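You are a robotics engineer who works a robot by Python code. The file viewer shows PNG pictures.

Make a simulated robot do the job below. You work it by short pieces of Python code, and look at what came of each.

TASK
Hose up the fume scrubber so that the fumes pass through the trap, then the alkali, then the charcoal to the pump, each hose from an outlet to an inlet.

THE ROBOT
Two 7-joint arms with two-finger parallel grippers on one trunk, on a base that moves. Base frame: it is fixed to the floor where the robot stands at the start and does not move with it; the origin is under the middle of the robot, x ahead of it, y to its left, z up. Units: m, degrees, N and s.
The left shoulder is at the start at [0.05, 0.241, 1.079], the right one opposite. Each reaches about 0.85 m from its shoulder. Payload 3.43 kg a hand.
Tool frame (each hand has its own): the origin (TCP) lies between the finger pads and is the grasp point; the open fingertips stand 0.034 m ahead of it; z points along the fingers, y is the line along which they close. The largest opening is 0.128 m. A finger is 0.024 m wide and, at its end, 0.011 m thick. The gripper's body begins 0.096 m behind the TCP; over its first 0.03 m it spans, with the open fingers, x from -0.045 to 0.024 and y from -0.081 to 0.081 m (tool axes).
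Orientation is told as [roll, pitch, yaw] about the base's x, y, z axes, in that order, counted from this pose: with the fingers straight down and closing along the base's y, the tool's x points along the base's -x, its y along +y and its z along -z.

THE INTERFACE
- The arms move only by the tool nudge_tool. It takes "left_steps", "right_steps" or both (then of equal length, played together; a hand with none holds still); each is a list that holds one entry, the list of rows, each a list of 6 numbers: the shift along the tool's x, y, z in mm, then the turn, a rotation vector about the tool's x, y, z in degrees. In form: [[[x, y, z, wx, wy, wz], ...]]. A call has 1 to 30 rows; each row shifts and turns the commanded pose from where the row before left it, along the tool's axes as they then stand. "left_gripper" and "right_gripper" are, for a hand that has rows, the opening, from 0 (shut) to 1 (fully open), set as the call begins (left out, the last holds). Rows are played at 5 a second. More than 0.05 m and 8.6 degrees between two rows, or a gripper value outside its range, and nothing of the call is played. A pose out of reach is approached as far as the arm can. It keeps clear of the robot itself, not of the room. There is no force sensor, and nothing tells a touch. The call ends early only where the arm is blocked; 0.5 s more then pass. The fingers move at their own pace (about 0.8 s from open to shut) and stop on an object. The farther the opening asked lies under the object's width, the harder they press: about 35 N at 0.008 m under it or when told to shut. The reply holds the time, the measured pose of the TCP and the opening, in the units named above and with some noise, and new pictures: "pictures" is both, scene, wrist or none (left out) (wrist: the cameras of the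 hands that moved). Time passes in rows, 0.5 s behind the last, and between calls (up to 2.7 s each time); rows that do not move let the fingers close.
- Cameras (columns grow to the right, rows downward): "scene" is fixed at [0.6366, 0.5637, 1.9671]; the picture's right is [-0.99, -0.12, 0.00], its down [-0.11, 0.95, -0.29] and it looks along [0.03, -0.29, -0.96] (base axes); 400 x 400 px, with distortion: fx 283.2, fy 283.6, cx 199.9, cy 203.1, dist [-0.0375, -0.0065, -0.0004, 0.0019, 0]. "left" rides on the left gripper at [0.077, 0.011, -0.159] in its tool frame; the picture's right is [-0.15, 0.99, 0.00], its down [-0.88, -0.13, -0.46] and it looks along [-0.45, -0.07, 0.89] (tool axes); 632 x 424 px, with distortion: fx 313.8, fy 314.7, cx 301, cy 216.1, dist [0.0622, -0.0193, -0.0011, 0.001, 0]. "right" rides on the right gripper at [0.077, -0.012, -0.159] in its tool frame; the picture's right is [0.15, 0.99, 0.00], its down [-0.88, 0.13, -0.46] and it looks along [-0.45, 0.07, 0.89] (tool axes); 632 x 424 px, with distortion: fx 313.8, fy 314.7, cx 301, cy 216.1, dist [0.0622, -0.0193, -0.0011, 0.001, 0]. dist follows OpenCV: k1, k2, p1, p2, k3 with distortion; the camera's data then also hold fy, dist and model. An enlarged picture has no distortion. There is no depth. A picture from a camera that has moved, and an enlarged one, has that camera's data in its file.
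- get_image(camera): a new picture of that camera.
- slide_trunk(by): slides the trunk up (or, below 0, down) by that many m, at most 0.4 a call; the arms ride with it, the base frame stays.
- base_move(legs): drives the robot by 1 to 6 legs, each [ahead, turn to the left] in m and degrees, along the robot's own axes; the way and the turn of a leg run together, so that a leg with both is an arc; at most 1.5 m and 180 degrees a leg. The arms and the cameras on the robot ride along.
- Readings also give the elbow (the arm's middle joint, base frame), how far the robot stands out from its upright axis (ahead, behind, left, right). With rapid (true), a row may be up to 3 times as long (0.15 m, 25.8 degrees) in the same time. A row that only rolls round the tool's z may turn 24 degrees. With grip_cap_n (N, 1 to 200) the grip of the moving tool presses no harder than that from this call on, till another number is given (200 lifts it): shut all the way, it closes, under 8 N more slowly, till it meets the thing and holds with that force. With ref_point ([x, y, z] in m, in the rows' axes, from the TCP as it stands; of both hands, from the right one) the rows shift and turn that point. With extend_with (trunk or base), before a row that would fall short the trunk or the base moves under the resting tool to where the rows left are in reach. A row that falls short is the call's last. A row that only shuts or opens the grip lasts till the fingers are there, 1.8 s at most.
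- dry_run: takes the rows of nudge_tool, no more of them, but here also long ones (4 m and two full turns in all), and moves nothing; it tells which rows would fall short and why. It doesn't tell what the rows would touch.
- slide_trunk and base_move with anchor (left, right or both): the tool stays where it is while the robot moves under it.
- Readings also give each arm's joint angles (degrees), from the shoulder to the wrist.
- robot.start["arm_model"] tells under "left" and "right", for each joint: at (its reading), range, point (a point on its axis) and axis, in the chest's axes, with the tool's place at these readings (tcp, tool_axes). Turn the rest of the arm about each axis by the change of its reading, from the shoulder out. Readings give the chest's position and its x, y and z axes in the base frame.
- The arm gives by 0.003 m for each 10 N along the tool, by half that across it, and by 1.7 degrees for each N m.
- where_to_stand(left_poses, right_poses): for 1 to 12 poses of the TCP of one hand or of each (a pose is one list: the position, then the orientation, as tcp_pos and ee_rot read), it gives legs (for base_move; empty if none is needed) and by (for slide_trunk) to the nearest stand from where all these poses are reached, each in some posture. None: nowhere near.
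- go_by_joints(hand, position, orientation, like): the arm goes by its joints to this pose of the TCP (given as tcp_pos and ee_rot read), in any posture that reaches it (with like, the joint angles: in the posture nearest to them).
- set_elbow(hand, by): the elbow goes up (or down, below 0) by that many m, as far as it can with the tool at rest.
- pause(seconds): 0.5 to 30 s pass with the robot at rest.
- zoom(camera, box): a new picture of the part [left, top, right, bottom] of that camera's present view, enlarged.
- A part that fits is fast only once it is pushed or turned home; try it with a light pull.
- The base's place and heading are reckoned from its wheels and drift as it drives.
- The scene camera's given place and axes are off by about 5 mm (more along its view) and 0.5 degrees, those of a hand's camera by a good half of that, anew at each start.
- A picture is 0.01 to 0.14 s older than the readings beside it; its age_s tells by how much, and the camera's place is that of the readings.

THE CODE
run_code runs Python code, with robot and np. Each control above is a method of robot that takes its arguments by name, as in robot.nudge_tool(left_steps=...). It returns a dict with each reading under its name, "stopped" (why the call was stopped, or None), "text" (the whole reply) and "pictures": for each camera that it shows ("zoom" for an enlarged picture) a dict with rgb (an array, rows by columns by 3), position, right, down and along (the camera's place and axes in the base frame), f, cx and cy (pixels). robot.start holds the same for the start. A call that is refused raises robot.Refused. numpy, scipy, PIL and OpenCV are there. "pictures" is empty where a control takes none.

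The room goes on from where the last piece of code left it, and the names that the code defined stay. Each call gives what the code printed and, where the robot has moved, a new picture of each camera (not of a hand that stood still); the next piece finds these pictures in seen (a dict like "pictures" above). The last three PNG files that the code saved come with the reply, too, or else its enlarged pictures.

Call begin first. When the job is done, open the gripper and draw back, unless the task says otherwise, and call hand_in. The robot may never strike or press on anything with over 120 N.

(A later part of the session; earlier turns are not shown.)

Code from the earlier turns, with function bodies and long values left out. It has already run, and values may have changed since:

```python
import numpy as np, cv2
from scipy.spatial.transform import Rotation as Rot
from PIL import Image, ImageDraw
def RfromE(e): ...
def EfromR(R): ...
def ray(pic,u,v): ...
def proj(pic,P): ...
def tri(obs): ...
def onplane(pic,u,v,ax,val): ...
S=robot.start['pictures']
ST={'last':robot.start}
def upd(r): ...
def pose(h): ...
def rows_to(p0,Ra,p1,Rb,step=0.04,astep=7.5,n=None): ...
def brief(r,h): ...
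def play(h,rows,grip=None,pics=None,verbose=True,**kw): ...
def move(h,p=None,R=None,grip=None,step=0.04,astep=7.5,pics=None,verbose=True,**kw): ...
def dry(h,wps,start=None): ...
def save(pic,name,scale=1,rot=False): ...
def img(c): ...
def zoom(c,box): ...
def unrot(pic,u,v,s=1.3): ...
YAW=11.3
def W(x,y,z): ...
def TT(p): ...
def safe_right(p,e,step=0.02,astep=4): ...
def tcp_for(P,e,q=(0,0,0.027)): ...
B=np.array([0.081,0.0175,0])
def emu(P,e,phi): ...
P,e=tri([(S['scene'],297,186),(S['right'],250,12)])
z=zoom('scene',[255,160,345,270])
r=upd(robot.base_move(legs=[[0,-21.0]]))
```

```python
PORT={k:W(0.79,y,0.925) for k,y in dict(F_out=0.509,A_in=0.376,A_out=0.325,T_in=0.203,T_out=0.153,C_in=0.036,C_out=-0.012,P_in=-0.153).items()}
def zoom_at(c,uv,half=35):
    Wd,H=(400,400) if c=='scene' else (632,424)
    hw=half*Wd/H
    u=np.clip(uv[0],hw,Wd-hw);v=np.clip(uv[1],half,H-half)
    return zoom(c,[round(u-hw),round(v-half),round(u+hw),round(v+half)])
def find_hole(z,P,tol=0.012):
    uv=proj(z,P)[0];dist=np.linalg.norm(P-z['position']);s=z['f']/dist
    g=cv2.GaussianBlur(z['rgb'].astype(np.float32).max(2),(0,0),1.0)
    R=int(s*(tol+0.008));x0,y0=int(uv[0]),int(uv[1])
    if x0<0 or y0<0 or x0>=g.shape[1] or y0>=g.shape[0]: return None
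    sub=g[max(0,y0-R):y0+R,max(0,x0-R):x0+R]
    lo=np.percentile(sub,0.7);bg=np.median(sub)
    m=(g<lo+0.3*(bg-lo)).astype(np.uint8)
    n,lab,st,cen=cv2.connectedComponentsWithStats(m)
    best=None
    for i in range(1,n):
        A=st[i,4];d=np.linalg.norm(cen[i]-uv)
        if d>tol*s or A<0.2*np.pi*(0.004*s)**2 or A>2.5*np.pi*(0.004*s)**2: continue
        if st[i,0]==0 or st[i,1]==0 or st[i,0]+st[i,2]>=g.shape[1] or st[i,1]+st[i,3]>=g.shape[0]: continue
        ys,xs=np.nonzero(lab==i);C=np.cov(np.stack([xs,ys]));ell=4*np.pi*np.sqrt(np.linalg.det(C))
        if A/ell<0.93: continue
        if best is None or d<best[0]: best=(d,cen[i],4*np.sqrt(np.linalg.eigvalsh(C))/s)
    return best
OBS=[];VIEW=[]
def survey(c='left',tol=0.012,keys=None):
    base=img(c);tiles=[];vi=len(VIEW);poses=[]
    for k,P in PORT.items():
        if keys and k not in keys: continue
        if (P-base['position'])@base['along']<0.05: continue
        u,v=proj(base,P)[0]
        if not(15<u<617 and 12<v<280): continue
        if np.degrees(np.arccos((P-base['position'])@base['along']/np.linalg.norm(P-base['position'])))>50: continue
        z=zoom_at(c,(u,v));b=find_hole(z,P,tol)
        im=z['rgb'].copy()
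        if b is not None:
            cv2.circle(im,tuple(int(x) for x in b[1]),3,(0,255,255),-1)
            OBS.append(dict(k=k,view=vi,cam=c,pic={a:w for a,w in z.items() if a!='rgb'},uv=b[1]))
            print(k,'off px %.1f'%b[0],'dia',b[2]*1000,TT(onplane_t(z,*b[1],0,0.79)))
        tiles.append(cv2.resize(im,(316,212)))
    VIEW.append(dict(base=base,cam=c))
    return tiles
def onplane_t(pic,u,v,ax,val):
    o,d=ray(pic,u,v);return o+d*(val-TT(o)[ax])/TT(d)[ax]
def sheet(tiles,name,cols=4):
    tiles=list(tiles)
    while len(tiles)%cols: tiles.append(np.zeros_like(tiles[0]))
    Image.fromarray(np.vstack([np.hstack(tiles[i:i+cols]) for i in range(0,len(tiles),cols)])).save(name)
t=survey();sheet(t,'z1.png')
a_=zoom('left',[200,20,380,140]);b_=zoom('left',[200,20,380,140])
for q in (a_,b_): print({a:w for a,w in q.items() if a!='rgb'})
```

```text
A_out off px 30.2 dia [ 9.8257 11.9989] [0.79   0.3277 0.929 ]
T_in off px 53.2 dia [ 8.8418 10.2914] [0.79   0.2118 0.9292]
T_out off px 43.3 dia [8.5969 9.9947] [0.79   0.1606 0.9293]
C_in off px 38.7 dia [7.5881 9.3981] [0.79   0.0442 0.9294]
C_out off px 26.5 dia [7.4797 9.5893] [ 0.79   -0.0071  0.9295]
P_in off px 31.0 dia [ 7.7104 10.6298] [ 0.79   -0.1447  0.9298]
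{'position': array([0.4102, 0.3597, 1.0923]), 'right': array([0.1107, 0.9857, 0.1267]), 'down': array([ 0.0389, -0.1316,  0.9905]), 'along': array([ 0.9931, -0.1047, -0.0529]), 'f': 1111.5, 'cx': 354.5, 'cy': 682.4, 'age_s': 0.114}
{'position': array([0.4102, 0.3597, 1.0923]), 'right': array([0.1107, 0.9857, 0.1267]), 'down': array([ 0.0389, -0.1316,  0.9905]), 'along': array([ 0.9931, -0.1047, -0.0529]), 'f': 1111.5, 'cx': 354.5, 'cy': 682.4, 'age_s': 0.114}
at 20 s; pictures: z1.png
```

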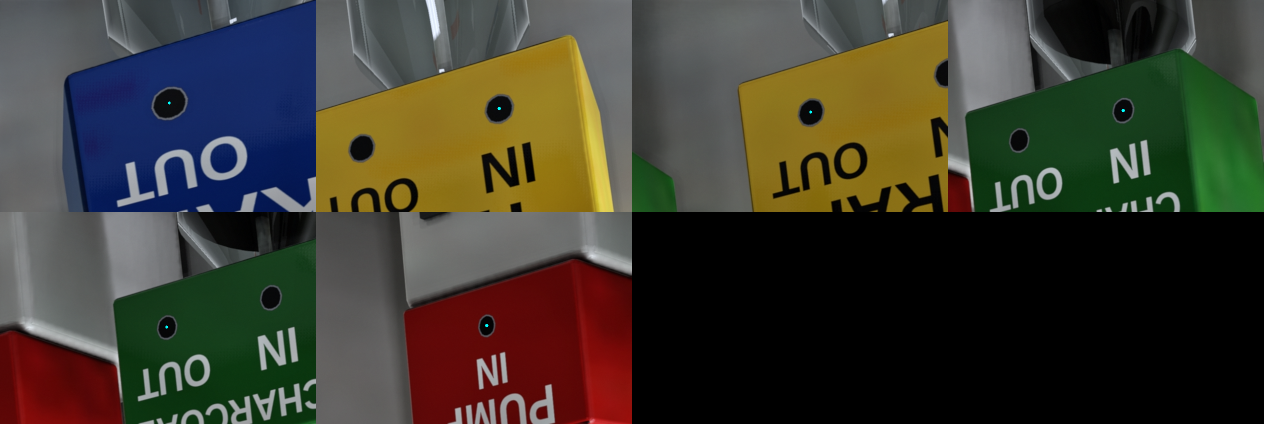

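```python
for o in OBS: PORT[o['k']]=onplane_t(o['pic'],*o['uv'],0,0.79)
PORT['A_in']=W(0.79,0.379,0.929);PORT['F_out']=W(0.79,0.515,0.929)
def goT(x,y,z,ro,pi,ya,**kw):
    r=move('left',W(x,y,z),[ro,pi,YAW+ya],**kw);return r
T=[]
for v in [(0.66,0.42,1.0,0,-42,0),(0.70,0.45,0.95,0,-25,0),(0.68,0.38,0.95,0,-28,30),(0.68,0.30,0.95,0,-28,-30),(0.70,0.2,0.95,0,-25,0)]:
    r=goT(*v)
    if r['stopped']: break
    upd(robot.pause(seconds=0.5))
    print(TT(r['left_elbow']))
    T+=survey()
sheet([cv2.resize(x,(210,141)) for x in T],'z1.png',6)
```

```text
left t 21.7 pos [0.5646, 0.5422, 1.0001] rot [-0.1, -41.8, 10.9] gap 0.1282 J [0.0, 60.7, 49.4, 112.3, 57.7, -102.4, 11.6] stopped: None
[0.3207 0.464  0.941 ]
F_out off px 23.9 dia [5.8216 7.5094] [0.79   0.5112 0.9283]
A_in off px 12.8 dia [7.5101 8.5656] [0.79   0.3812 0.9286]
A_out off px 14.1 dia [7.5587 8.888 ] [0.79   0.3301 0.9287]
T_in off px 12.7 dia [ 8.1776 10.7552] [0.79   0.214  0.9288]
T_out off px 12.5 dia [ 8.5298 11.7302] [0.79   0.1627 0.9288]
left t 23.2 pos [0.5981, 0.5774, 0.9497] rot [-0.2, -24.9, 11.5] gap 0.1282 J [4.8, 76.8, 26.2, 88.4, 68.9, -95.3, 10.7] stopped: None
[0.3412 0.4848 1.0184]
F_out off px 18.5 dia [7.7524 9.6697] [0.79   0.513  0.9278]
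A_in off px 23.4 dia [7.2162 9.1708] [0.79   0.3819 0.9276]
left t 25.1 pos [0.5927, 0.5064, 0.9508] rot [0.5, -28.3, 41.3] gap 0.1282 J [1.5, 98.9, 6.2, 106.4, 74.4, -84.4, 68.0] stopped: None
[0.3343 0.4876 1.1298]
F_out off px 21.1 dia [6.617  9.5952] [0.79   0.5119 0.9273]
A_in off px 17.1 dia [7.5172 8.7328] [0.79   0.381  0.9271]
left t 27.5 pos [0.6081, 0.4282, 0.951] rot [-0.5, -28.1, -18.4] gap 0.1282 J [29.2, 96.4, -19.5, 103.5, 97.0, -70.2, 2.3] stopped: None
[0.3231 0.497  1.1137]
A_out off px 21.1 dia [7.8343 9.31  ] [0.79   0.3278 0.9259]
left t 29.2 pos [0.6492, 0.3334, 0.9501] rot [0.1, -25.0, 11.5] gap 0.1282 J [57.3, 59.0, -30.9, 106.1, 59.2, -107.3, 47.2] stopped: None
[0.4455 0.4004 1.0028]
A_in off px 33.5 dia [ 7.9199 12.9135] [0.79   0.3753 0.9281]
T_in off px 20.1 dia [7.6387 8.9892] [0.79   0.2094 0.9277]
T_out off px 18.2 dia [7.4997 9.0769] [0.79   0.1583 0.9276]
at 30 s; pictures: scene, left, z1.png
```

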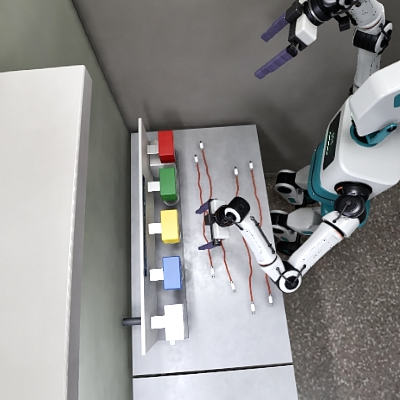

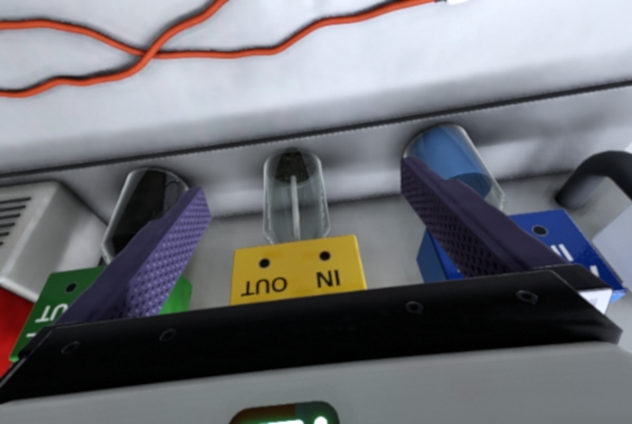

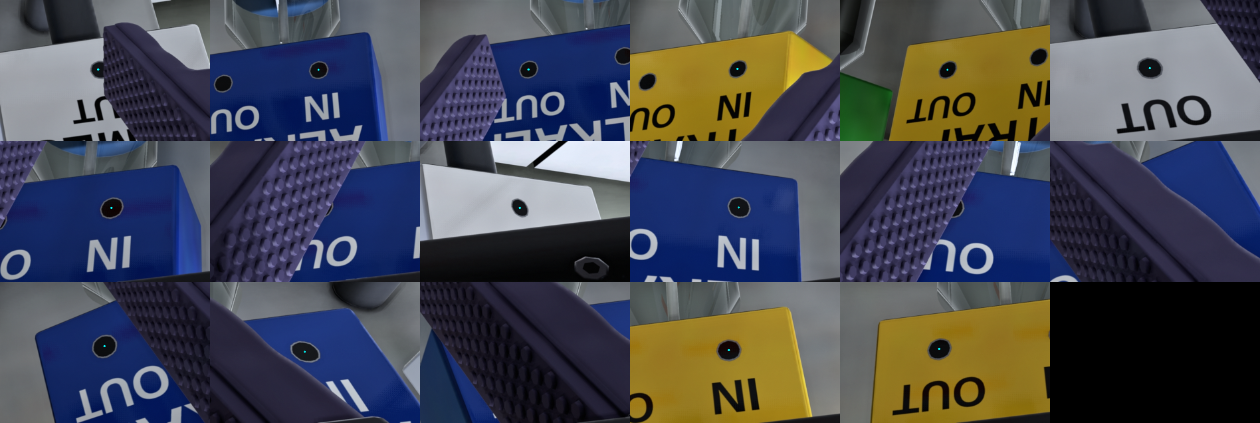

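```python
OBS=[o for o in OBS if not(o['k']=='F_out' and o['view']==1)]
T=[]
for v in [(0.68,0.25,0.93,20,-40,0),(0.68,0.14,0.93,-20,-40,0),(0.70,0.02,0.95,0,-28,0),(0.70,-0.10,0.95,0,-30,0),(0.70,-0.10,0.96,0,-32,-25),(0.66,-0.02,0.99,0,-40,-10)]:
    r=goT(*v)
    if r['stopped']: break
    upd(robot.pause(seconds=0.5))
    print(TT(r['left_elbow']))
    T+=survey()
sheet([cv2.resize(x,(210,141)) for x in T],'z1.png',6)
```

```text
left t 31.0 pos [0.6163, 0.3786, 0.9287] rot [20.0, -39.8, 11.2] gap 0.1282 J [53.6, 67.4, -43.8, 122.7, 38.9, -108.5, 62.0] stopped: None
[0.4197 0.432  1.013 ]
F_out off px 36.7 dia [ 7.7492 11.5193] [0.79   0.5085 0.9265]
A_in off px 17.9 dia [7.4414 9.2462] [0.79   0.3776 0.9266]
A_out off px 17.1 dia [7.7011 8.8356] [0.79   0.3266 0.9266]
left t 33.1 pos [0.6392, 0.2697, 0.9299] rot [-20.3, -40.3, 11.5] gap 0.1282 J [40.7, 76.6, -31.4, 123.1, 63.2, -66.1, 56.1] stopped: None
[0.3764 0.4668 1.0274]
T_in off px 28.6 dia [ 9.2465 10.526 ] [0.79  0.21  0.926]
T_out off px 25.6 dia [8.7309 9.2205] [0.79   0.1588 0.9261]
C_in off px 21.2 dia [7.078  8.6149] [0.79   0.0421 0.9262]
C_out off px 20.1 dia [6.7335 8.9469] [ 0.79   -0.0095  0.9263]
P_in off px 17.7 dia [ 6.4129 10.3185] [ 0.79   -0.1479  0.9264]
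left t 34.8 pos [0.6828, 0.1552, 0.9509] rot [0.5, -28.0, 11.5] gap 0.1282 J [76.2, 35.5, -55.8, 97.7, 52.4, -108.4, 66.1] stopped: None
[0.5112 0.2767 1.0276]
T_in off px 58.4 dia [ 8.451  13.3958] [0.79   0.2065 0.9258]
C_in off px 41.5 dia [7.3374 8.5857] [0.79   0.0397 0.9257]
C_out off px 38.4 dia [7.2467 8.5623] [ 0.79   -0.0115  0.9257]
left t 36.4 pos [0.7078, 0.0409, 0.9478] rot [0.4, -29.8, 11.1] gap 0.1282 J [82.5, 17.4, -64.8, 81.3, 48.3, -104.2, 71.1] stopped: None
[0.5189 0.1768 1.0465]
C_out off px 45.3 dia [7.5565 9.5588] [ 0.79   -0.0118  0.9263]
P_in off px 35.8 dia [7.4536 8.927 ] [ 0.79   -0.1491  0.9263]
left t 38.3 pos [0.7048, 0.0386, 0.9617] rot [-0.3, -32.4, -13.8] gap 0.1282 J [81.5, 26.4, -62.6, 90.1, 55.6, -93.2, 49.3] stopped: None
[0.5178 0.2231 1.0456]
C_in off px 77.4 dia [ 9.2187 14.3016] [0.79   0.0387 0.9263]
C_out off px 58.4 dia [ 7.7817 10.4567] [ 0.79   -0.0123  0.926 ]
P_in off px 34.9 dia [6.5697 8.498 ] [ 0.79   -0.1502  0.9262]
left t 39.9 pos [0.6496, 0.1096, 0.99] rot [-0.1, -40.3, 1.5] gap 0.1282 J [80.3, 36.6, -60.5, 112.8, 49.7, -105.7, 70.0] stopped: None
[0.5129 0.2785 1.0449]
T_in off px 34.9 dia [10.2153 15.1646] [0.79   0.2082 0.9279]
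T_out off px 32.0 dia [ 9.4185 12.843 ] [0.79   0.1569 0.9278]
C_in off px 27.0 dia [7.8097 9.2186] [0.79   0.0403 0.9277]
C_out off px 26.0 dia [7.5224 8.5715] [ 0.79   -0.0111  0.9276]
P_in off px 22.9 dia [7.1355 8.915 ] [ 0.79   -0.1493  0.9275]
at 40 s; pictures: scene, left, z1.png
```

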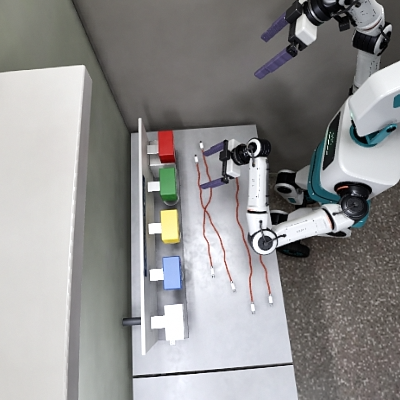

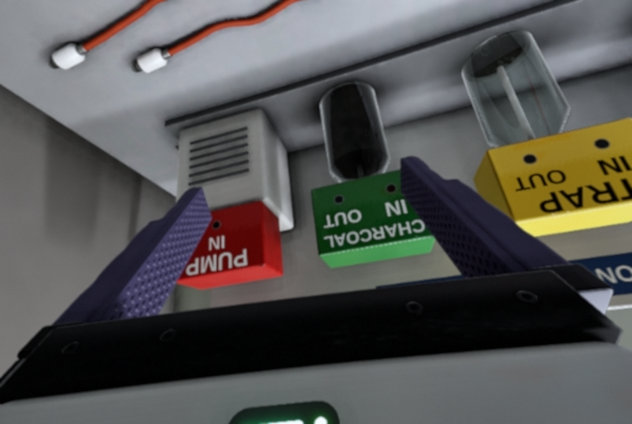

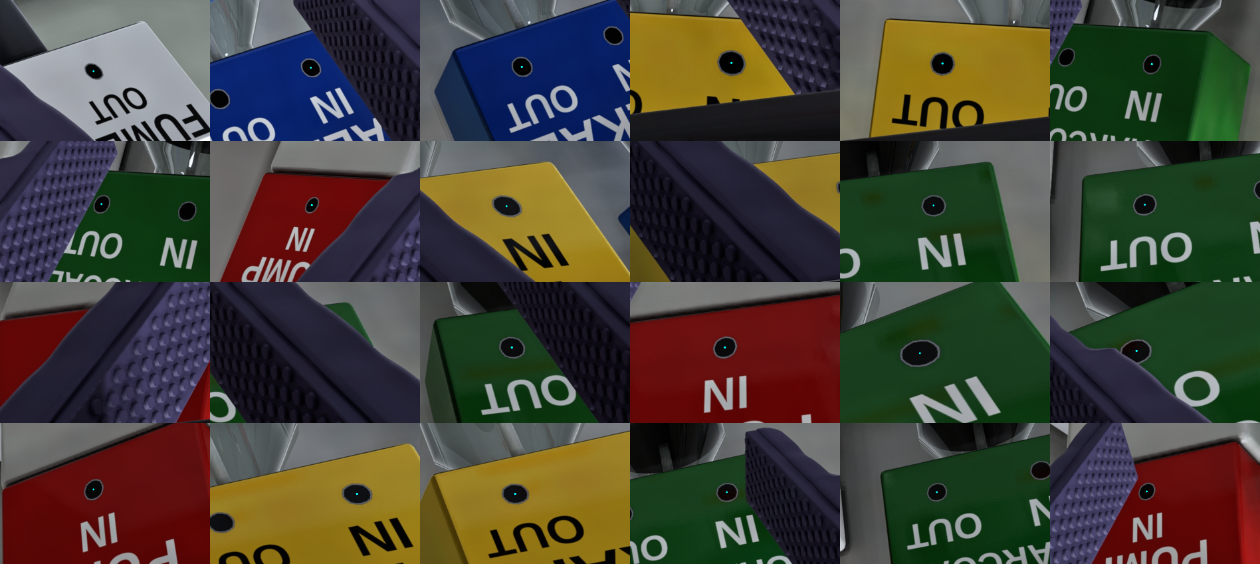

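```python
from scipy.optimize import least_squares
KEYS=list(PORT)
def camR(pic):
    M=np.stack([pic['right'],pic['down'],pic['along']],1);U,_,Vt=np.linalg.svd(M);return U@Vt
def corr(pic,dc,dv=None):
    Rc=camR(pic);p=np.array(pic['position'])+Rc@dc[:3];Rn=Rc@Rot.from_rotvec(dc[3:]).as_matrix()
    if dv is not None:
        al=np.array(pic['position'])+Rc@np.array([0,0,0.176]);Q=Rot.from_rotvec(dv[3:]).as_matrix()
        p=al+Q@(p-al)+dv[:3];Rn=Q@Rn
    q=dict(pic);q.update(position=p,right=Rn[:,0],down=Rn[:,1],along=Rn[:,2]);return q
def solve():
    nv=len(VIEW)
    def unpack(x):
        dc=x[:6];x0,sl,z0=x[6:9];ys=x[9:17];dv=x[17:].reshape(nv,6)
        return dc,{k:W(x0+sl*(y-0.18),y,z0) for k,y in zip(KEYS,ys)},dv
    def res(x):
        dc,P,dv=unpack(x);out=[]
        for o in OBS:
            q=corr(o['pic'],dc,dv[o['view']]);out+=list((proj(q,P[o['k']])[0]-o['uv'])/q['f']/0.0004)
        out+=list(dc[:3]/0.003)+list(dc[3:]/np.radians(0.3))
        out+=list((dv[:,:3]/0.0006).ravel())+list((dv[:,3:]/np.radians(0.15)).ravel())
        return np.array(out)
    x0=np.r_[np.zeros(6),0.79,0,0.927,[TT(PORT[k])[1] for k in KEYS],np.zeros(nv*6)]
    s=least_squares(res,x0,x_scale=0.001,loss='soft_l1',f_scale=2)
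    cov=np.linalg.inv(s.jac.T@s.jac)
    return s,unpack(s.x),np.sqrt(np.diag(cov))
s,(DC,PP,DV),sd=solve()
print('cost',s.cost,len(s.fun));print('dc mm',DC[:3]*1000,'deg',np.degrees(DC[3:]),'sd',sd[:3]*1000,np.degrees(sd[3:6]))
print(s.x[6:17],sd[6:17]*1000)
print('obs rms',np.sqrt(np.mean(s.fun[:2*len(OBS)]**2)))
print(np.c_[DV[:,:3]*1000,np.degrees(DV[:,3:])])
```

```text
cost 13.45256189858982 156
dc mm [ 0.289  -0.6155 -2.4223] deg [0.2146 0.004  0.0749] sd [1.0396 1.0386 0.7692] [0.1588 0.0878 0.0714]
[ 0.7912  0.0046  0.9248  0.5149  0.3809  0.3289  0.2112  0.1593  0.0413 -0.0105 -0.1497] [0.7659 1.9711 1.181  1.1863 1.0613 1.0401 1.0491 1.0497 1.0492 1.048  1.0925]
obs rms 0.28760818667818483
[[-0.2792 -0.9452 -0.0768  0.0036  0.0892 -0.1693]
 [-0.1409 -0.1247 -0.2911  0.0463  0.0664 -0.0341]
 [ 0.0221  0.085  -0.0793 -0.0105  0.0049  0.0176]
 [ 0.1075 -0.3448  0.2447  0.0565 -0.0202 -0.0363]
 [ 0.2857  0.1489  0.5563  0.0321 -0.0673  0.0016]
 [-0.2773  1.0458 -0.5617 -0.0356  0.0482  0.1141]
 [ 0.0064  0.187  -0.1201  0.031   0.0208 -0.0451]
 [ 0.1939  0.1049  0.2183 -0.0087 -0.0304  0.0221]
 [ 0.0316  0.6984  0.6524  0.0807 -0.0474  0.109 ]
 [-0.242  -0.3931  0.1127  0.0201  0.002  -0.0448]
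 [-0.185  -0.316   0.1073  0.0084  0.0014  0.0971]
 [ 0.5052 -0.0367 -0.8334 -0.1057  0.0469 -0.0599]]
at 40 s; pictures: none, as the robot has not moved
```

```python
PORT=PP
NY=YAW-np.degrees(s.x[7]);print('normal yaw',NY)
def cz(uv,half=35): return corr(zoom_at('left',uv,half),DC)
def cimg(): return corr(img('left'),DC)
b=corr(seen['left'],DC)
for uv in [(68,57),(152,61)]: print(TT(onplane(b,*uv,2,0.758)))
ZA=cz((110,55),45);save(ZA,'z1.png',1.5)
e=[0,-25,YAW-90]
dry('left',[(W(0.64,-0.08,0.95),[0,-25,YAW-45]),(W(0.65,-0.15,0.88),e),(tcp_for(W(0.69,-0.18,0.758),e),e),(W(0.65,-0.15,0.95),e),(W(0.72,-0.15,0.95),[0,-25,NY]),(tcp_for(W(0.78,-0.15,0.925),[0,-25,NY]),[0,-25,NY])])
```

```text
normal yaw 11.036824423375814
[ 0.6744 -0.2522  0.758 ]
[ 0.7059 -0.1779  0.758 ]
every row is in reach
at 40 s; pictures: scene, z1.png
```

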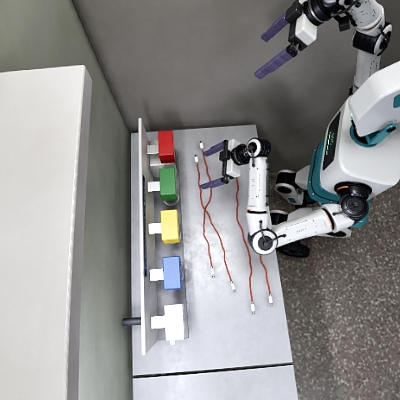

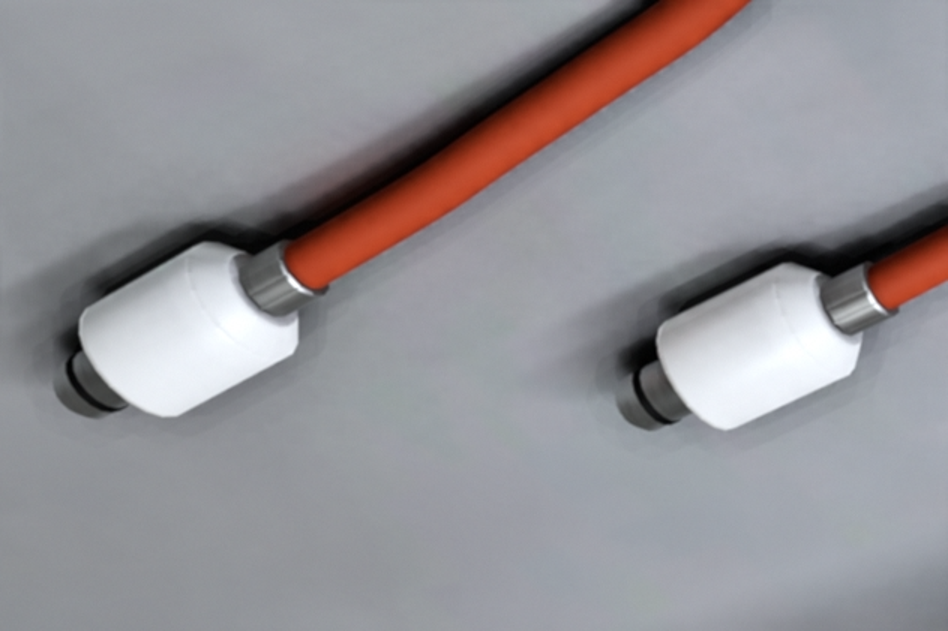

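```python
r=goT(0.64,-0.08,0.95,0,-25,-45,grip=0.25)
r=goT(0.65,-0.16,0.87,0,-25,-90);upd(robot.pause(seconds=0.5));print(TT(r['left_elbow']))
b=cimg();uv=proj(b,W(0.706,-0.178,0.758))[0];print(uv)
ZB=cz(uv);save(ZB,'z1.png',1.5)
sc=img('scene');z=zoom_at('scene',proj(sc,W(0.69,-0.1,0.95))[0],40);save(z,'z2.png',1.8);ZS=z
```

```text
left t 42.0 pos [0.6431, 0.048, 0.95] rot [-0.3, -24.9, -34.1] gap 0.0324 J [79.2, 32.8, -59.8, 98.5, 69.5, -94.5, 33.1] stopped: None
left t 43.7 pos [0.6693, -0.0291, 0.8699] rot [-0.2, -24.8, -78.6] gap 0.0324 J [74.5, 20.6, -62.0, 72.1, 78.8, -83.3, -23.6] stopped: None
[0.5152 0.1944 1.0071]
[361.9445 111.1389]
at 44 s; pictures: scene, left, z1.png, z2.png
```

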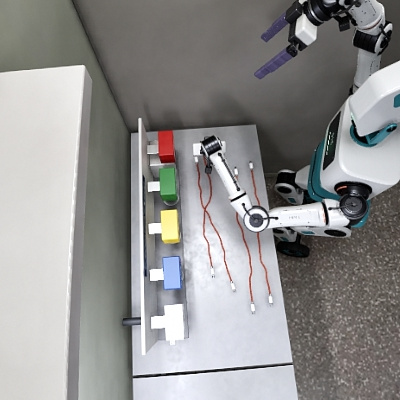

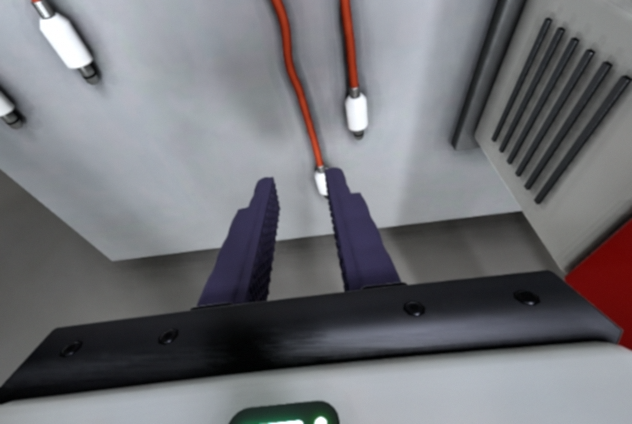

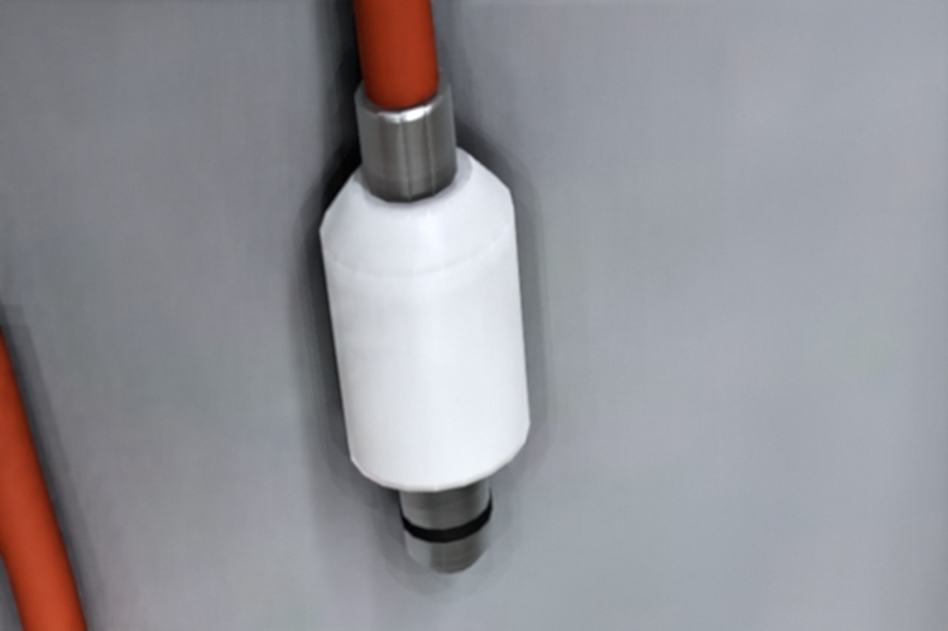

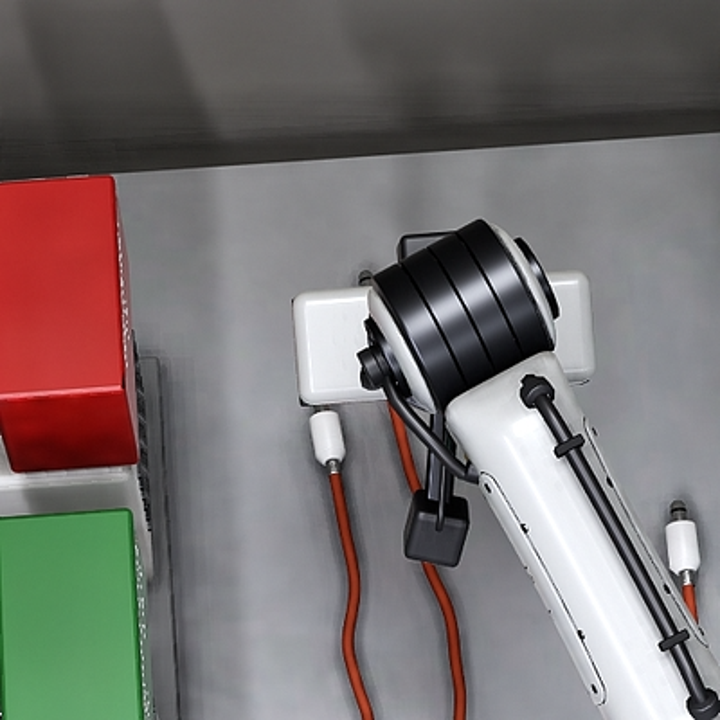

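```python
def px(u,v,s=1.5): return (u+0.5)/s-0.5,(v+0.5)/s-0.5
Pr,e1=tri([(ZB,*px(416,211)),(ZA,*px(821.5,317.5))]);Pf,e2=tri([(ZB,*px(439.5,443)),(ZA,*px(693.5,377))])
print(TT(Pr),e1,TT(Pf),e2,np.linalg.norm(Pf-Pr))
d=(Pr-ZB['position'])@ZB['along'];print('dia',np.hypot(192,38)/1.5/ZB['f']*d)
print('ferrule',TT(onplane(ZB,*px(404,83),2,Pr[2])))
print('tip',TT(onplane(ZB,*px(450,545),2,Pr[2])))
print('body w',TT(onplane(ZS,*px(294,350,1.8),2,0.99)),TT(onplane(ZS,*px(594,330,1.8),2,0.99)))
for uv in [(455,148),(476,143)]: print('plate/pump',TT(onplane(b,*uv,2,0.76)))
```

```text
[ 0.6992 -0.161   0.766 ] [0.0005 0.0005] [ 0.7016 -0.1853  0.7656] [0.0003 0.0003] 0.024427038189668678
dia 0.016407036192803547
ferrule [ 0.6982 -0.1498  0.766 ]
tip [ 0.7026 -0.1969  0.766 ]
body w [ 0.7209 -0.0882  0.99  ] [ 0.592  -0.0873  0.99  ]
plate/pump [ 0.7919 -0.2311  0.76  ]
plate/pump [ 0.8095 -0.2288  0.76  ]
at 44 s; pictures: none, as the robot has not moved
```

```python
from scipy.optimize import minimize
from scipy.ndimage import map_coordinates
RB=0.0082;LB=0.0245
def circ(C,a,r,n=48):
    u=np.cross(a,[0.01,0.02,1]);u/=np.linalg.norm(u);v=np.cross(a,u);t=np.linspace(0,2*np.pi,n,endpoint=False)
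    return C+r*(np.outer(np.cos(t),u)+np.outer(np.sin(t),v))
def avec(yaw,el=0):
    y=np.radians(yaw);e=np.radians(el);return np.array([np.cos(y)*np.cos(e),np.sin(y)*np.cos(e),np.sin(e)])
def hull_pts(pic,F,a):
    P=np.vstack([circ(F,a,RB),circ(F-a*LB,a,RB),circ(F-a*(LB+0.0045),a,0.0053)])
    uv=proj(pic,P);h=cv2.convexHull(uv.astype(np.float32),returnPoints=False)[:,0];return uv[h]
def resamp(h,n=160):
    h=np.vstack([h,h[:1]]);d=np.r_[0,np.cumsum(np.linalg.norm(np.diff(h,axis=0),axis=1))];t=np.linspace(0,d[-1],n,endpoint=False)
    p=np.stack([np.interp(t,d,h[:,0]),np.interp(t,d,h[:,1])],1);tg=np.roll(p,-1,0)-np.roll(p,1,0);nn=np.stack([tg[:,1],-tg[:,0]],1);nn/=np.linalg.norm(nn,axis=1)[:,None]+1e-9
    if np.mean(np.sum(nn*(p-p.mean(0)),1))<0: nn=-nn
    return p,nn
def fit_plug(pics,F0,yaw0,freez=False,freeel=False):
    x=np.array([0,0,0,0,0.]);
    def par(x): return F0+np.array([x[0],x[1],x[2]*freez])*0.001,yaw0+x[3]*2,x[4]*2*freeel
    for sig in (14,7,3,1.5):
        G=[cv2.GaussianBlur(p['rgb'].astype(np.float32).min(2),(0,0),sig) for p in pics]
        def sc(x):
            F,yw,el=par(x);tot=0
            for p,g in zip(pics,G):
                q,nn=resamp(hull_pts(p,F,avec(yw,el)))
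                i=map_coordinates(g,(q-nn*sig)[:,::-1].T,order=1,mode='nearest');o=map_coordinates(g,(q+nn*sig)[:,::-1].T,order=1,mode='nearest')
                dd=i-o;tot+=np.mean(np.sign(dd)*np.sqrt(np.abs(dd)+1))
            return -tot
        st=max(0.3,sig/5)
        r=minimize(sc,x,method='Nelder-Mead',options=dict(initial_simplex=np.vstack([x,x+np.eye(5)*st]),xatol=0.02,fatol=1e-3,maxfev=500));x=r.x
    return par(x)
def overlay(pic,F,a,s=1.5,extra=(),im=None):
    if im is None: im=cv2.resize(pic['rgb'],None,fx=s,fy=s,interpolation=cv2.INTER_CUBIC)
    def pl(uv,c): cv2.polylines(im,[np.round(((uv+0.5)*s-0.5)*16).astype(np.int32)],True,c,1,cv2.LINE_AA,4)
    if F is not None:
        pl(hull_pts(pic,F,a),(0,255,0));pl(proj(pic,circ(F+a*0.009,a,0.0043)),(255,255,0));pl(proj(pic,circ(F-a*0.0365,a,0.004)),(0,255,255))
        pl(proj(pic,np.array([F-a*0.05,F+a*0.015])),(255,0,255))
    for E in extra: pl(proj(pic,E),(255,128,0))
    return im
F,yw,el=fit_plug([ZA,ZB],Pf,YAW-84,True,True);print(TT(F),yw-YAW,el)
Image.fromarray(np.hstack([overlay(ZA,F,avec(yw,el),1.2),overlay(ZB,F,avec(yw,el),1.2)])).save('z1.png')
```

```text
[ 0.7024 -0.185   0.7626] -81.13411211489259 -12.576272852451993
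at 44 s; pictures: z1.png
```

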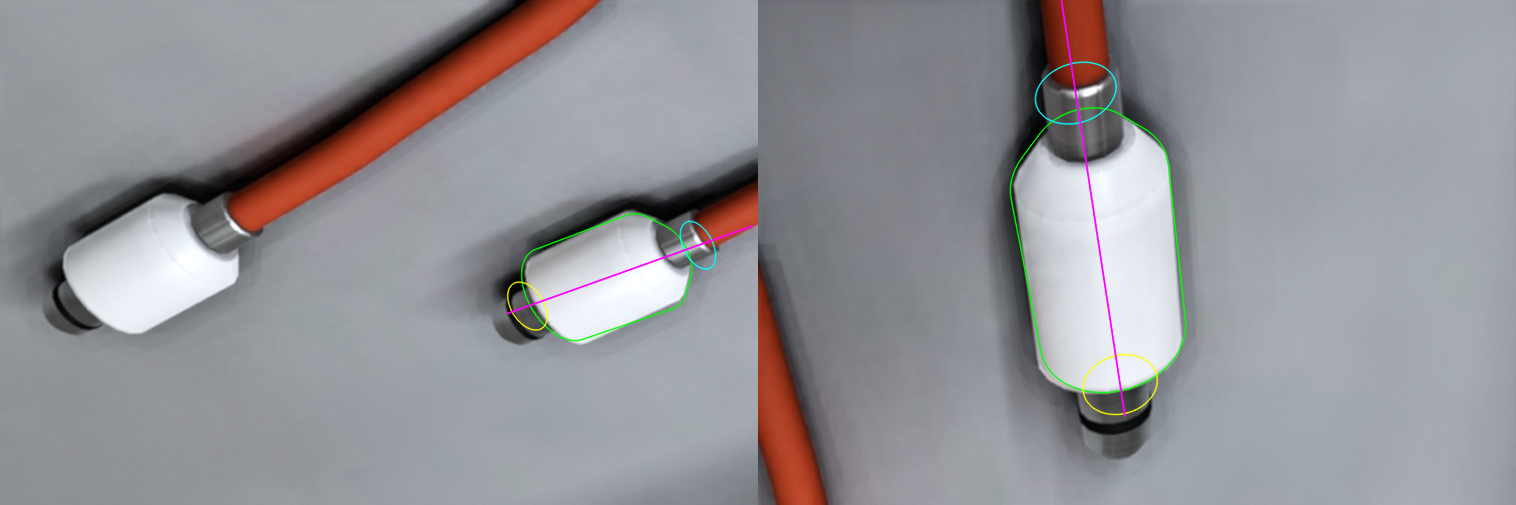

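```python
def fit_plug(pics,F0,yaw0,freez=False,sigs=(14,7,3,1.5)):
    x=np.zeros(4)
    def par(x): return F0+np.array([x[0],x[1],x[2]*freez])*0.001,yaw0+x[3]*2
    G0=[]
    for p in pics:
        g=p['rgb'].astype(np.float32).min(2);G0.append(np.maximum(g,np.median(g)*0.9))
    for sig in sigs:
        G=[cv2.GaussianBlur(g,(0,0),sig) for g in G0]
        def sc(x):
            F,yw=par(x);tot=0
            for p,g in zip(pics,G):
                q,nn=resamp(hull_pts(p,F,avec(yw)))
                i=map_coordinates(g,(q-nn*sig)[:,::-1].T,order=1,mode='nearest');o=map_coordinates(g,(q+nn*sig)[:,::-1].T,order=1,mode='nearest')
                tot+=np.mean(i-o)
            return -tot
        st=max(0.3,sig/5)
        r=minimize(sc,x,method='Nelder-Mead',options=dict(initial_simplex=np.vstack([x,x+np.eye(4)*st]),xatol=0.02,fatol=1e-3,maxfev=500));x=r.x
    return par(x)
F,yw=fit_plug([ZA,ZB],Pf,YAW-84,True);print(TT(F),yw-YAW)
Image.fromarray(np.hstack([overlay(ZA,F,avec(yw),1.2),overlay(ZB,F,avec(yw),1.2)])).save('z1.png')
# hover right above it, in the picking pose
TILT=25
def grasp_pose(F,yw,zt=0.7575,clear=0.002,back=0.004):
    e=[0,-TILT,yw];R=RfromE(e);a=avec(yw)
    th=np.radians(TILT)
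    tip=F-a*(back+0.012*np.cos(th));tip=np.array([tip[0],tip[1],zt+clear+0.012*np.sin(th)])
    return tip-R@np.array([0,0,0.034]),e
pg,eg=grasp_pose(F,yw);print(TT(pg),eg)
r=move('left',pg+[0,0,0.04],eg,step=0.02);upd(robot.pause(seconds=0.5))
b=cimg();ZC=cz(proj(b,F-avec(yw)*0.012)[0],45)
F2,yw2=fit_plug([ZC],F,yw);print(TT(F2),yw2-YAW)
F3,yw3=fit_plug([ZA,ZB,ZC],F,yw,True);print(TT(F3),yw3-YAW)
Image.fromarray(overlay(ZC,F2,avec(yw2))).save('z2.png')
sc=img('scene');z=zoom_at('scene',proj(sc,W(0.72,-0.12,0.92))[0],40);save(z,'z3.png',1.5)
```

```text
[ 0.7012 -0.1836  0.766 ] -84.17755396413388
[ 0.6983 -0.1545  0.7954] [0, -25, np.float64(-72.87755396413388)]
left t 45.3 pos [0.715, -0.0167, 0.8357] rot [0.0, -24.9, -72.8] gap 0.0324 J [73.4, 17.9, -62.2, 60.5, 76.1, -78.7, -27.3] stopped: None
[ 0.7001 -0.1826  0.766 ] -84.18681828656291
[ 0.701  -0.183   0.7664] -84.07419590029158
at 46 s; pictures: scene, left, z1.png, z2.png, z3.png
```

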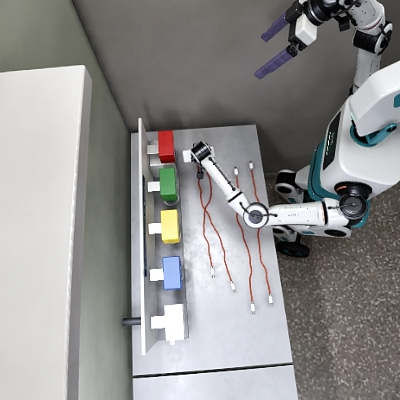

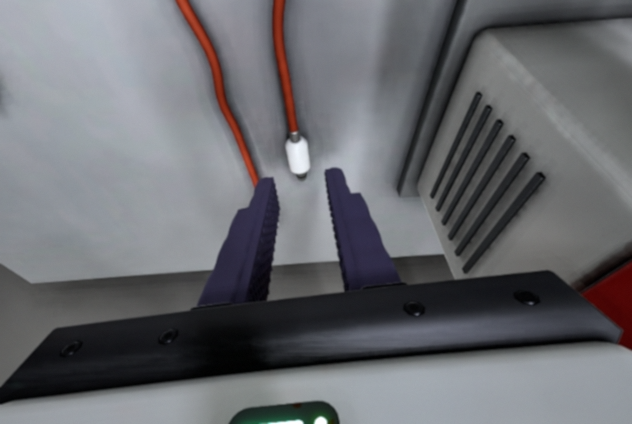

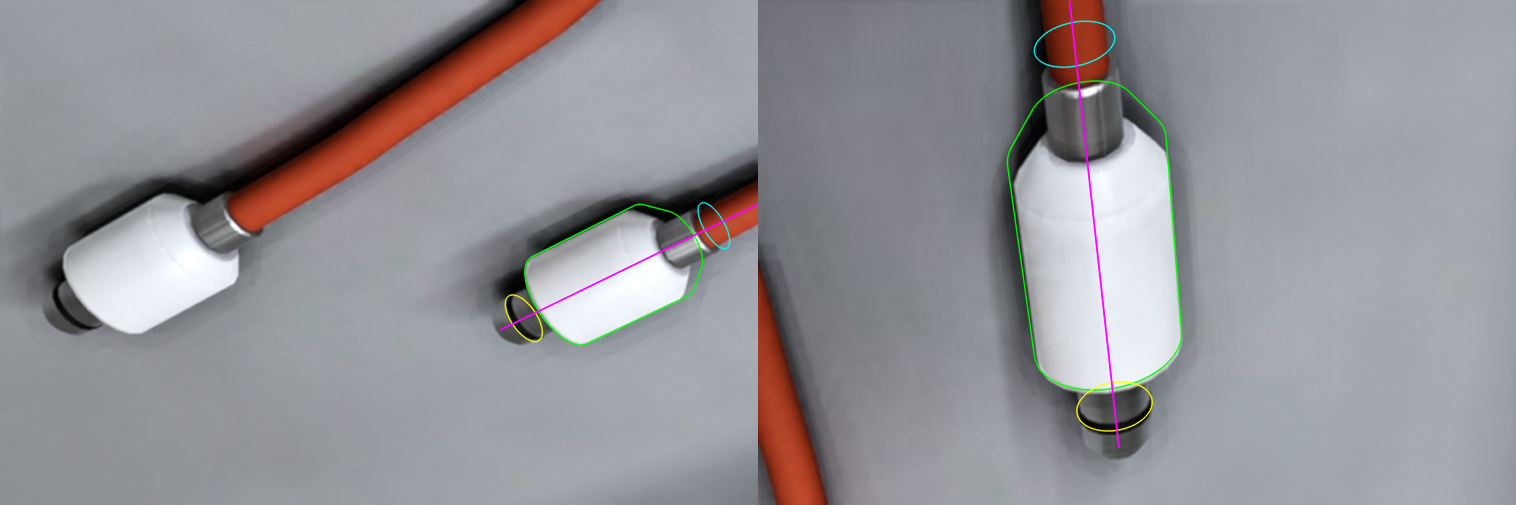

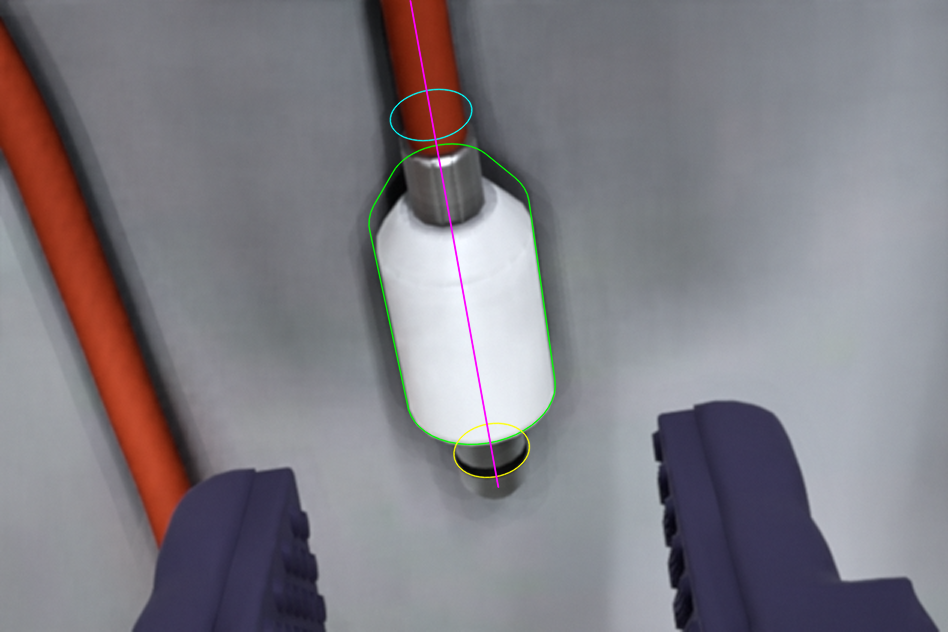

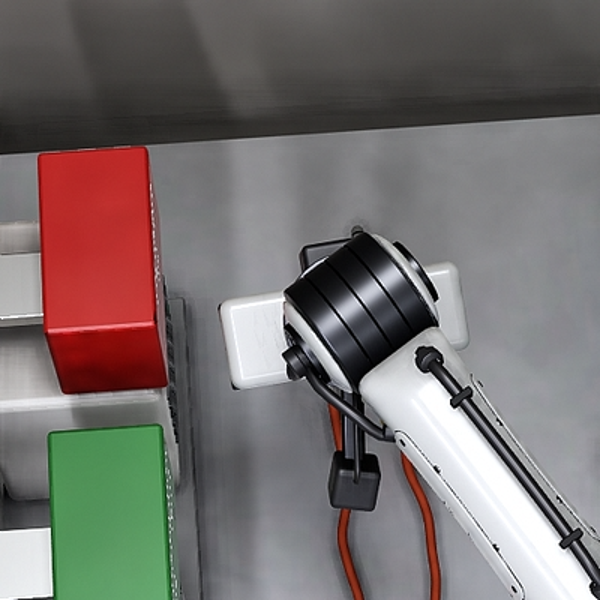

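```python
RB=0.008;LB=0.0215
def hull_pts(pic,F,a):
    P=np.vstack([circ(F,a,RB),circ(F-a*LB,a,RB),circ(F-a*(LB+0.004),a,0.005)])
    uv=proj(pic,P);h=cv2.convexHull(uv.astype(np.float32),returnPoints=False)[:,0];return uv[h]
def overlay(pic,F,a,s=1.5,extra=(),im=None):
    if im is None: im=cv2.resize(pic['rgb'],None,fx=s,fy=s,interpolation=cv2.INTER_CUBIC)
    def pl(uv,c): cv2.polylines(im,[np.round(((uv+0.5)*s-0.5)*16).astype(np.int32)],True,c,1,cv2.LINE_AA,4)
    if F is not None:
        pl(hull_pts(pic,F,a),(0,255,0));pl(proj(pic,circ(F+a*0.008,a,0.0042)),(255,255,0));pl(proj(pic,circ(F-a*0.0335,a,0.0038)),(0,255,255))
        pl(proj(pic,np.array([F-a*0.05,F+a*0.015])),(255,0,255))
    for E in extra: pl(proj(pic,E),(255,128,0))
    return im
F3,yw3=fit_plug([ZA,ZB,ZC],F,yw,True);print(TT(F3),yw3-YAW)
F2,yw2=fit_plug([ZC],F3,yw3);print(TT(F2),yw2-YAW)
def tips():
    p,R=pose('left');g=ST['last']['left_finger_gap']/2
    return [p+(R@np.array([[0.012,s*g,0.034],[-0.012,s*g,0.034],[-0.012,s*g,0.0],[0.012,s*g,0.0]]).T).T for s in(1,-1)]
Image.fromarray(np.hstack([overlay(ZB,F3,avec(yw3),1.2),overlay(ZC,F2,avec(yw2),1.2,tips())])).save('z1.png')
pg,eg=grasp_pose(F2,yw2,zt=0.758,clear=0.002,back=0.002)
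r=move('left',pg+[0,0,0.004],eg,step=0.012);upd(robot.pause(seconds=0.5));print(TT(pg),TT(pose('left')[0]))
b=cimg();ZD=cz(proj(b,F2-avec(yw2)*0.012)[0],45)
Image.fromarray(overlay(ZD,F2,avec(yw2),1.5,tips())).save('z2.png')
```

```text
[ 0.7001 -0.1817  0.7674] -84.40466529839206
[ 0.7001 -0.1814  0.7674] -84.45415376338296
left t 47.0 pos [0.7157, -0.0135, 0.7995] rot [0.3, -25.2, -73.3] gap 0.0324 J [69.8, 18.3, -62.6, 60.2, 74.7, -75.1, -29.2] stopped: None
[ 0.6975 -0.1543  0.7959] [ 0.6992 -0.1535  0.7998]
at 47 s; pictures: scene, left, z1.png, z2.png
```

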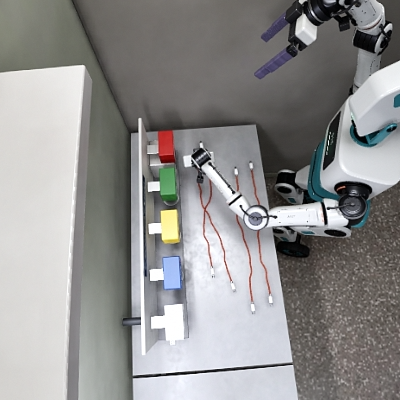

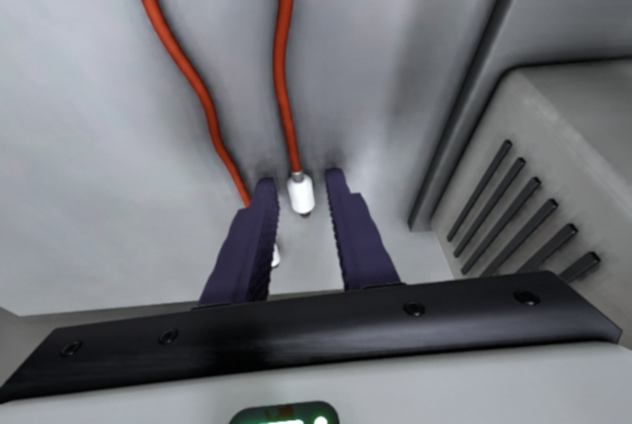

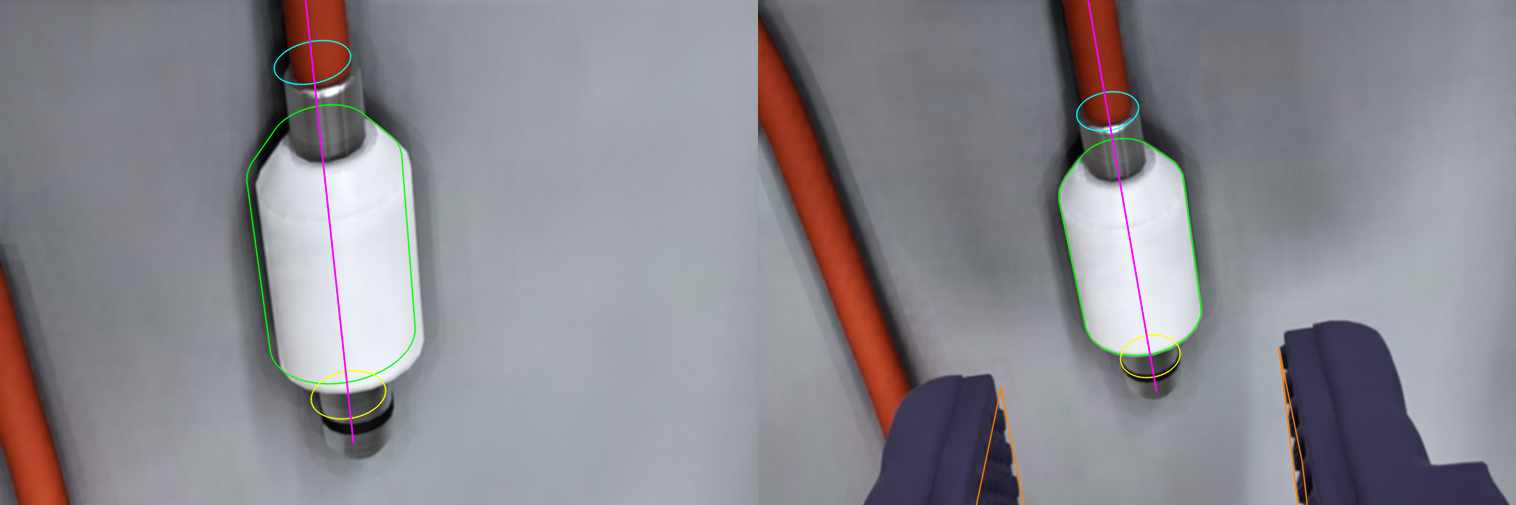

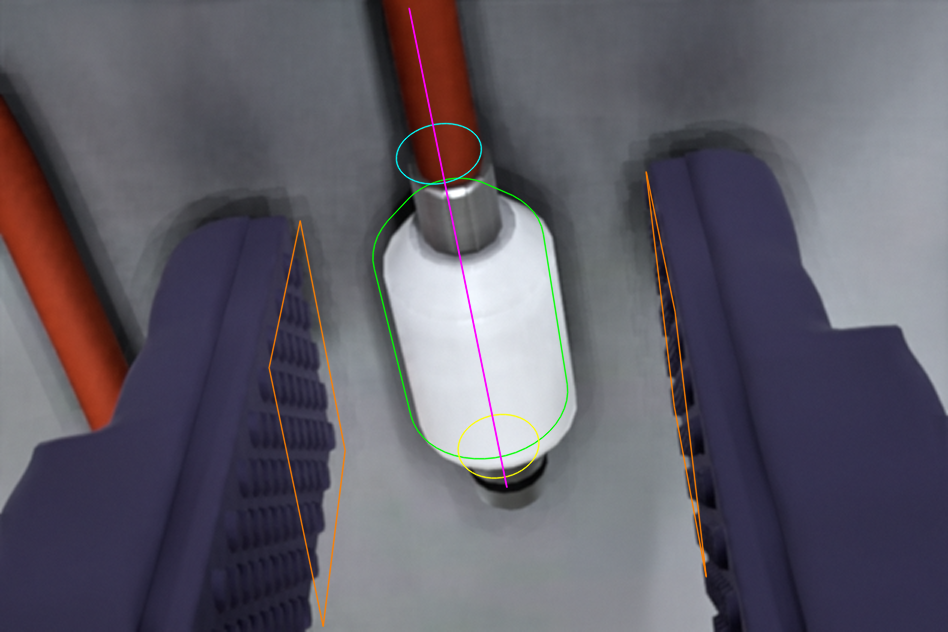

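```python
def shift(d,grip=None,n=1,verbose=False,extra=0):
    p,R=pose('left');v=R.T@np.array(d,float)*1000/n
    return play('left',[[float(v[0]),float(v[1]),float(v[2]),0,0,0]]*n+[[0]*6]*extra,grip,verbose=verbose)
HE=[]
def avgpose(n=4):
    ps=[];Rs=[]
    for i in range(n):
        r=upd(robot.pause(seconds=0.5));p,R=pose('left');ps.append(p);Rs.append(R)
        c=img('left');HE.append((R.T@(c['position']-p),R.T@camR(c)))
    p=np.mean(ps,0);R=Rot.from_matrix(np.array(Rs)).mean().as_matrix()
    ST['last']['left_tcp_pos']=p;ST['last']['left_ee_rot']=EfromR(R)
    return p,R,np.std(ps,0)
def at(pic,p,R):
    t=np.mean([h[0] for h in HE],0);Q=Rot.from_matrix(np.array([h[1] for h in HE])).mean().as_matrix()
    q=dict(pic);M=R@Q;q.update(position=p+R@t,right=M[:,0],down=M[:,1],along=M[:,2]);return corr(q,DC)
shift(W(-0.001,0,-0.004))
p,R,sd_=avgpose(6);print(TT(p),EfromR(R),sd_)
print(np.array([h[0] for h in HE]))
BOX=[236,150,368,238]
Z0=at(zoom('left',BOX),p,R)
Fa,ya=fit_plug([Z0],np.array([F2[0],F2[1],0.7665]),yw2,sigs=(7,3,1.5));print('before',TT(Fa),ya-YAW,R.T@(Fa-p))
r=play('left',[[0]*6],grip=0.0)
p,R,sd_=avgpose(4);print(TT(p),EfromR(R),ST['last']['left_finger_gap'])
Z1=at(zoom('left',BOX),p,R)
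Image.fromarray(np.hstack([overlay(Z0,Fa,avec(ya),1.2),overlay(Z1,Fa,avec(ya),1.2)])).save('z1.png')
```

```text
[ 0.6983 -0.1531  0.7968] [  0.3 -25.2 -73.3] [0. 0. 0.]
[[ 0.0778  0.0099 -0.1589]
 [ 0.0778  0.0099 -0.1589]
 [ 0.0778  0.0099 -0.159 ]
 [ 0.0777  0.0099 -0.159 ]
 [ 0.0778  0.0099 -0.159 ]
 [ 0.0778  0.0099 -0.159 ]]
before [ 0.7009 -0.1845  0.7665] -84.51943034676015 [-0.0157 -0.0006  0.0409]
left t 51.7 pos [0.7148, -0.0133, 0.7968] rot [0.3, -25.2, -73.3] gap 0.0145 J [69.4, 18.4, -62.7, 60.5, 74.5, -74.8, -29.1] stopped: None
[ 0.6983 -0.1531  0.7968] [  0.3   -25.175 -73.3  ] 0.0145
at 54 s; pictures: scene, left, z1.png
```

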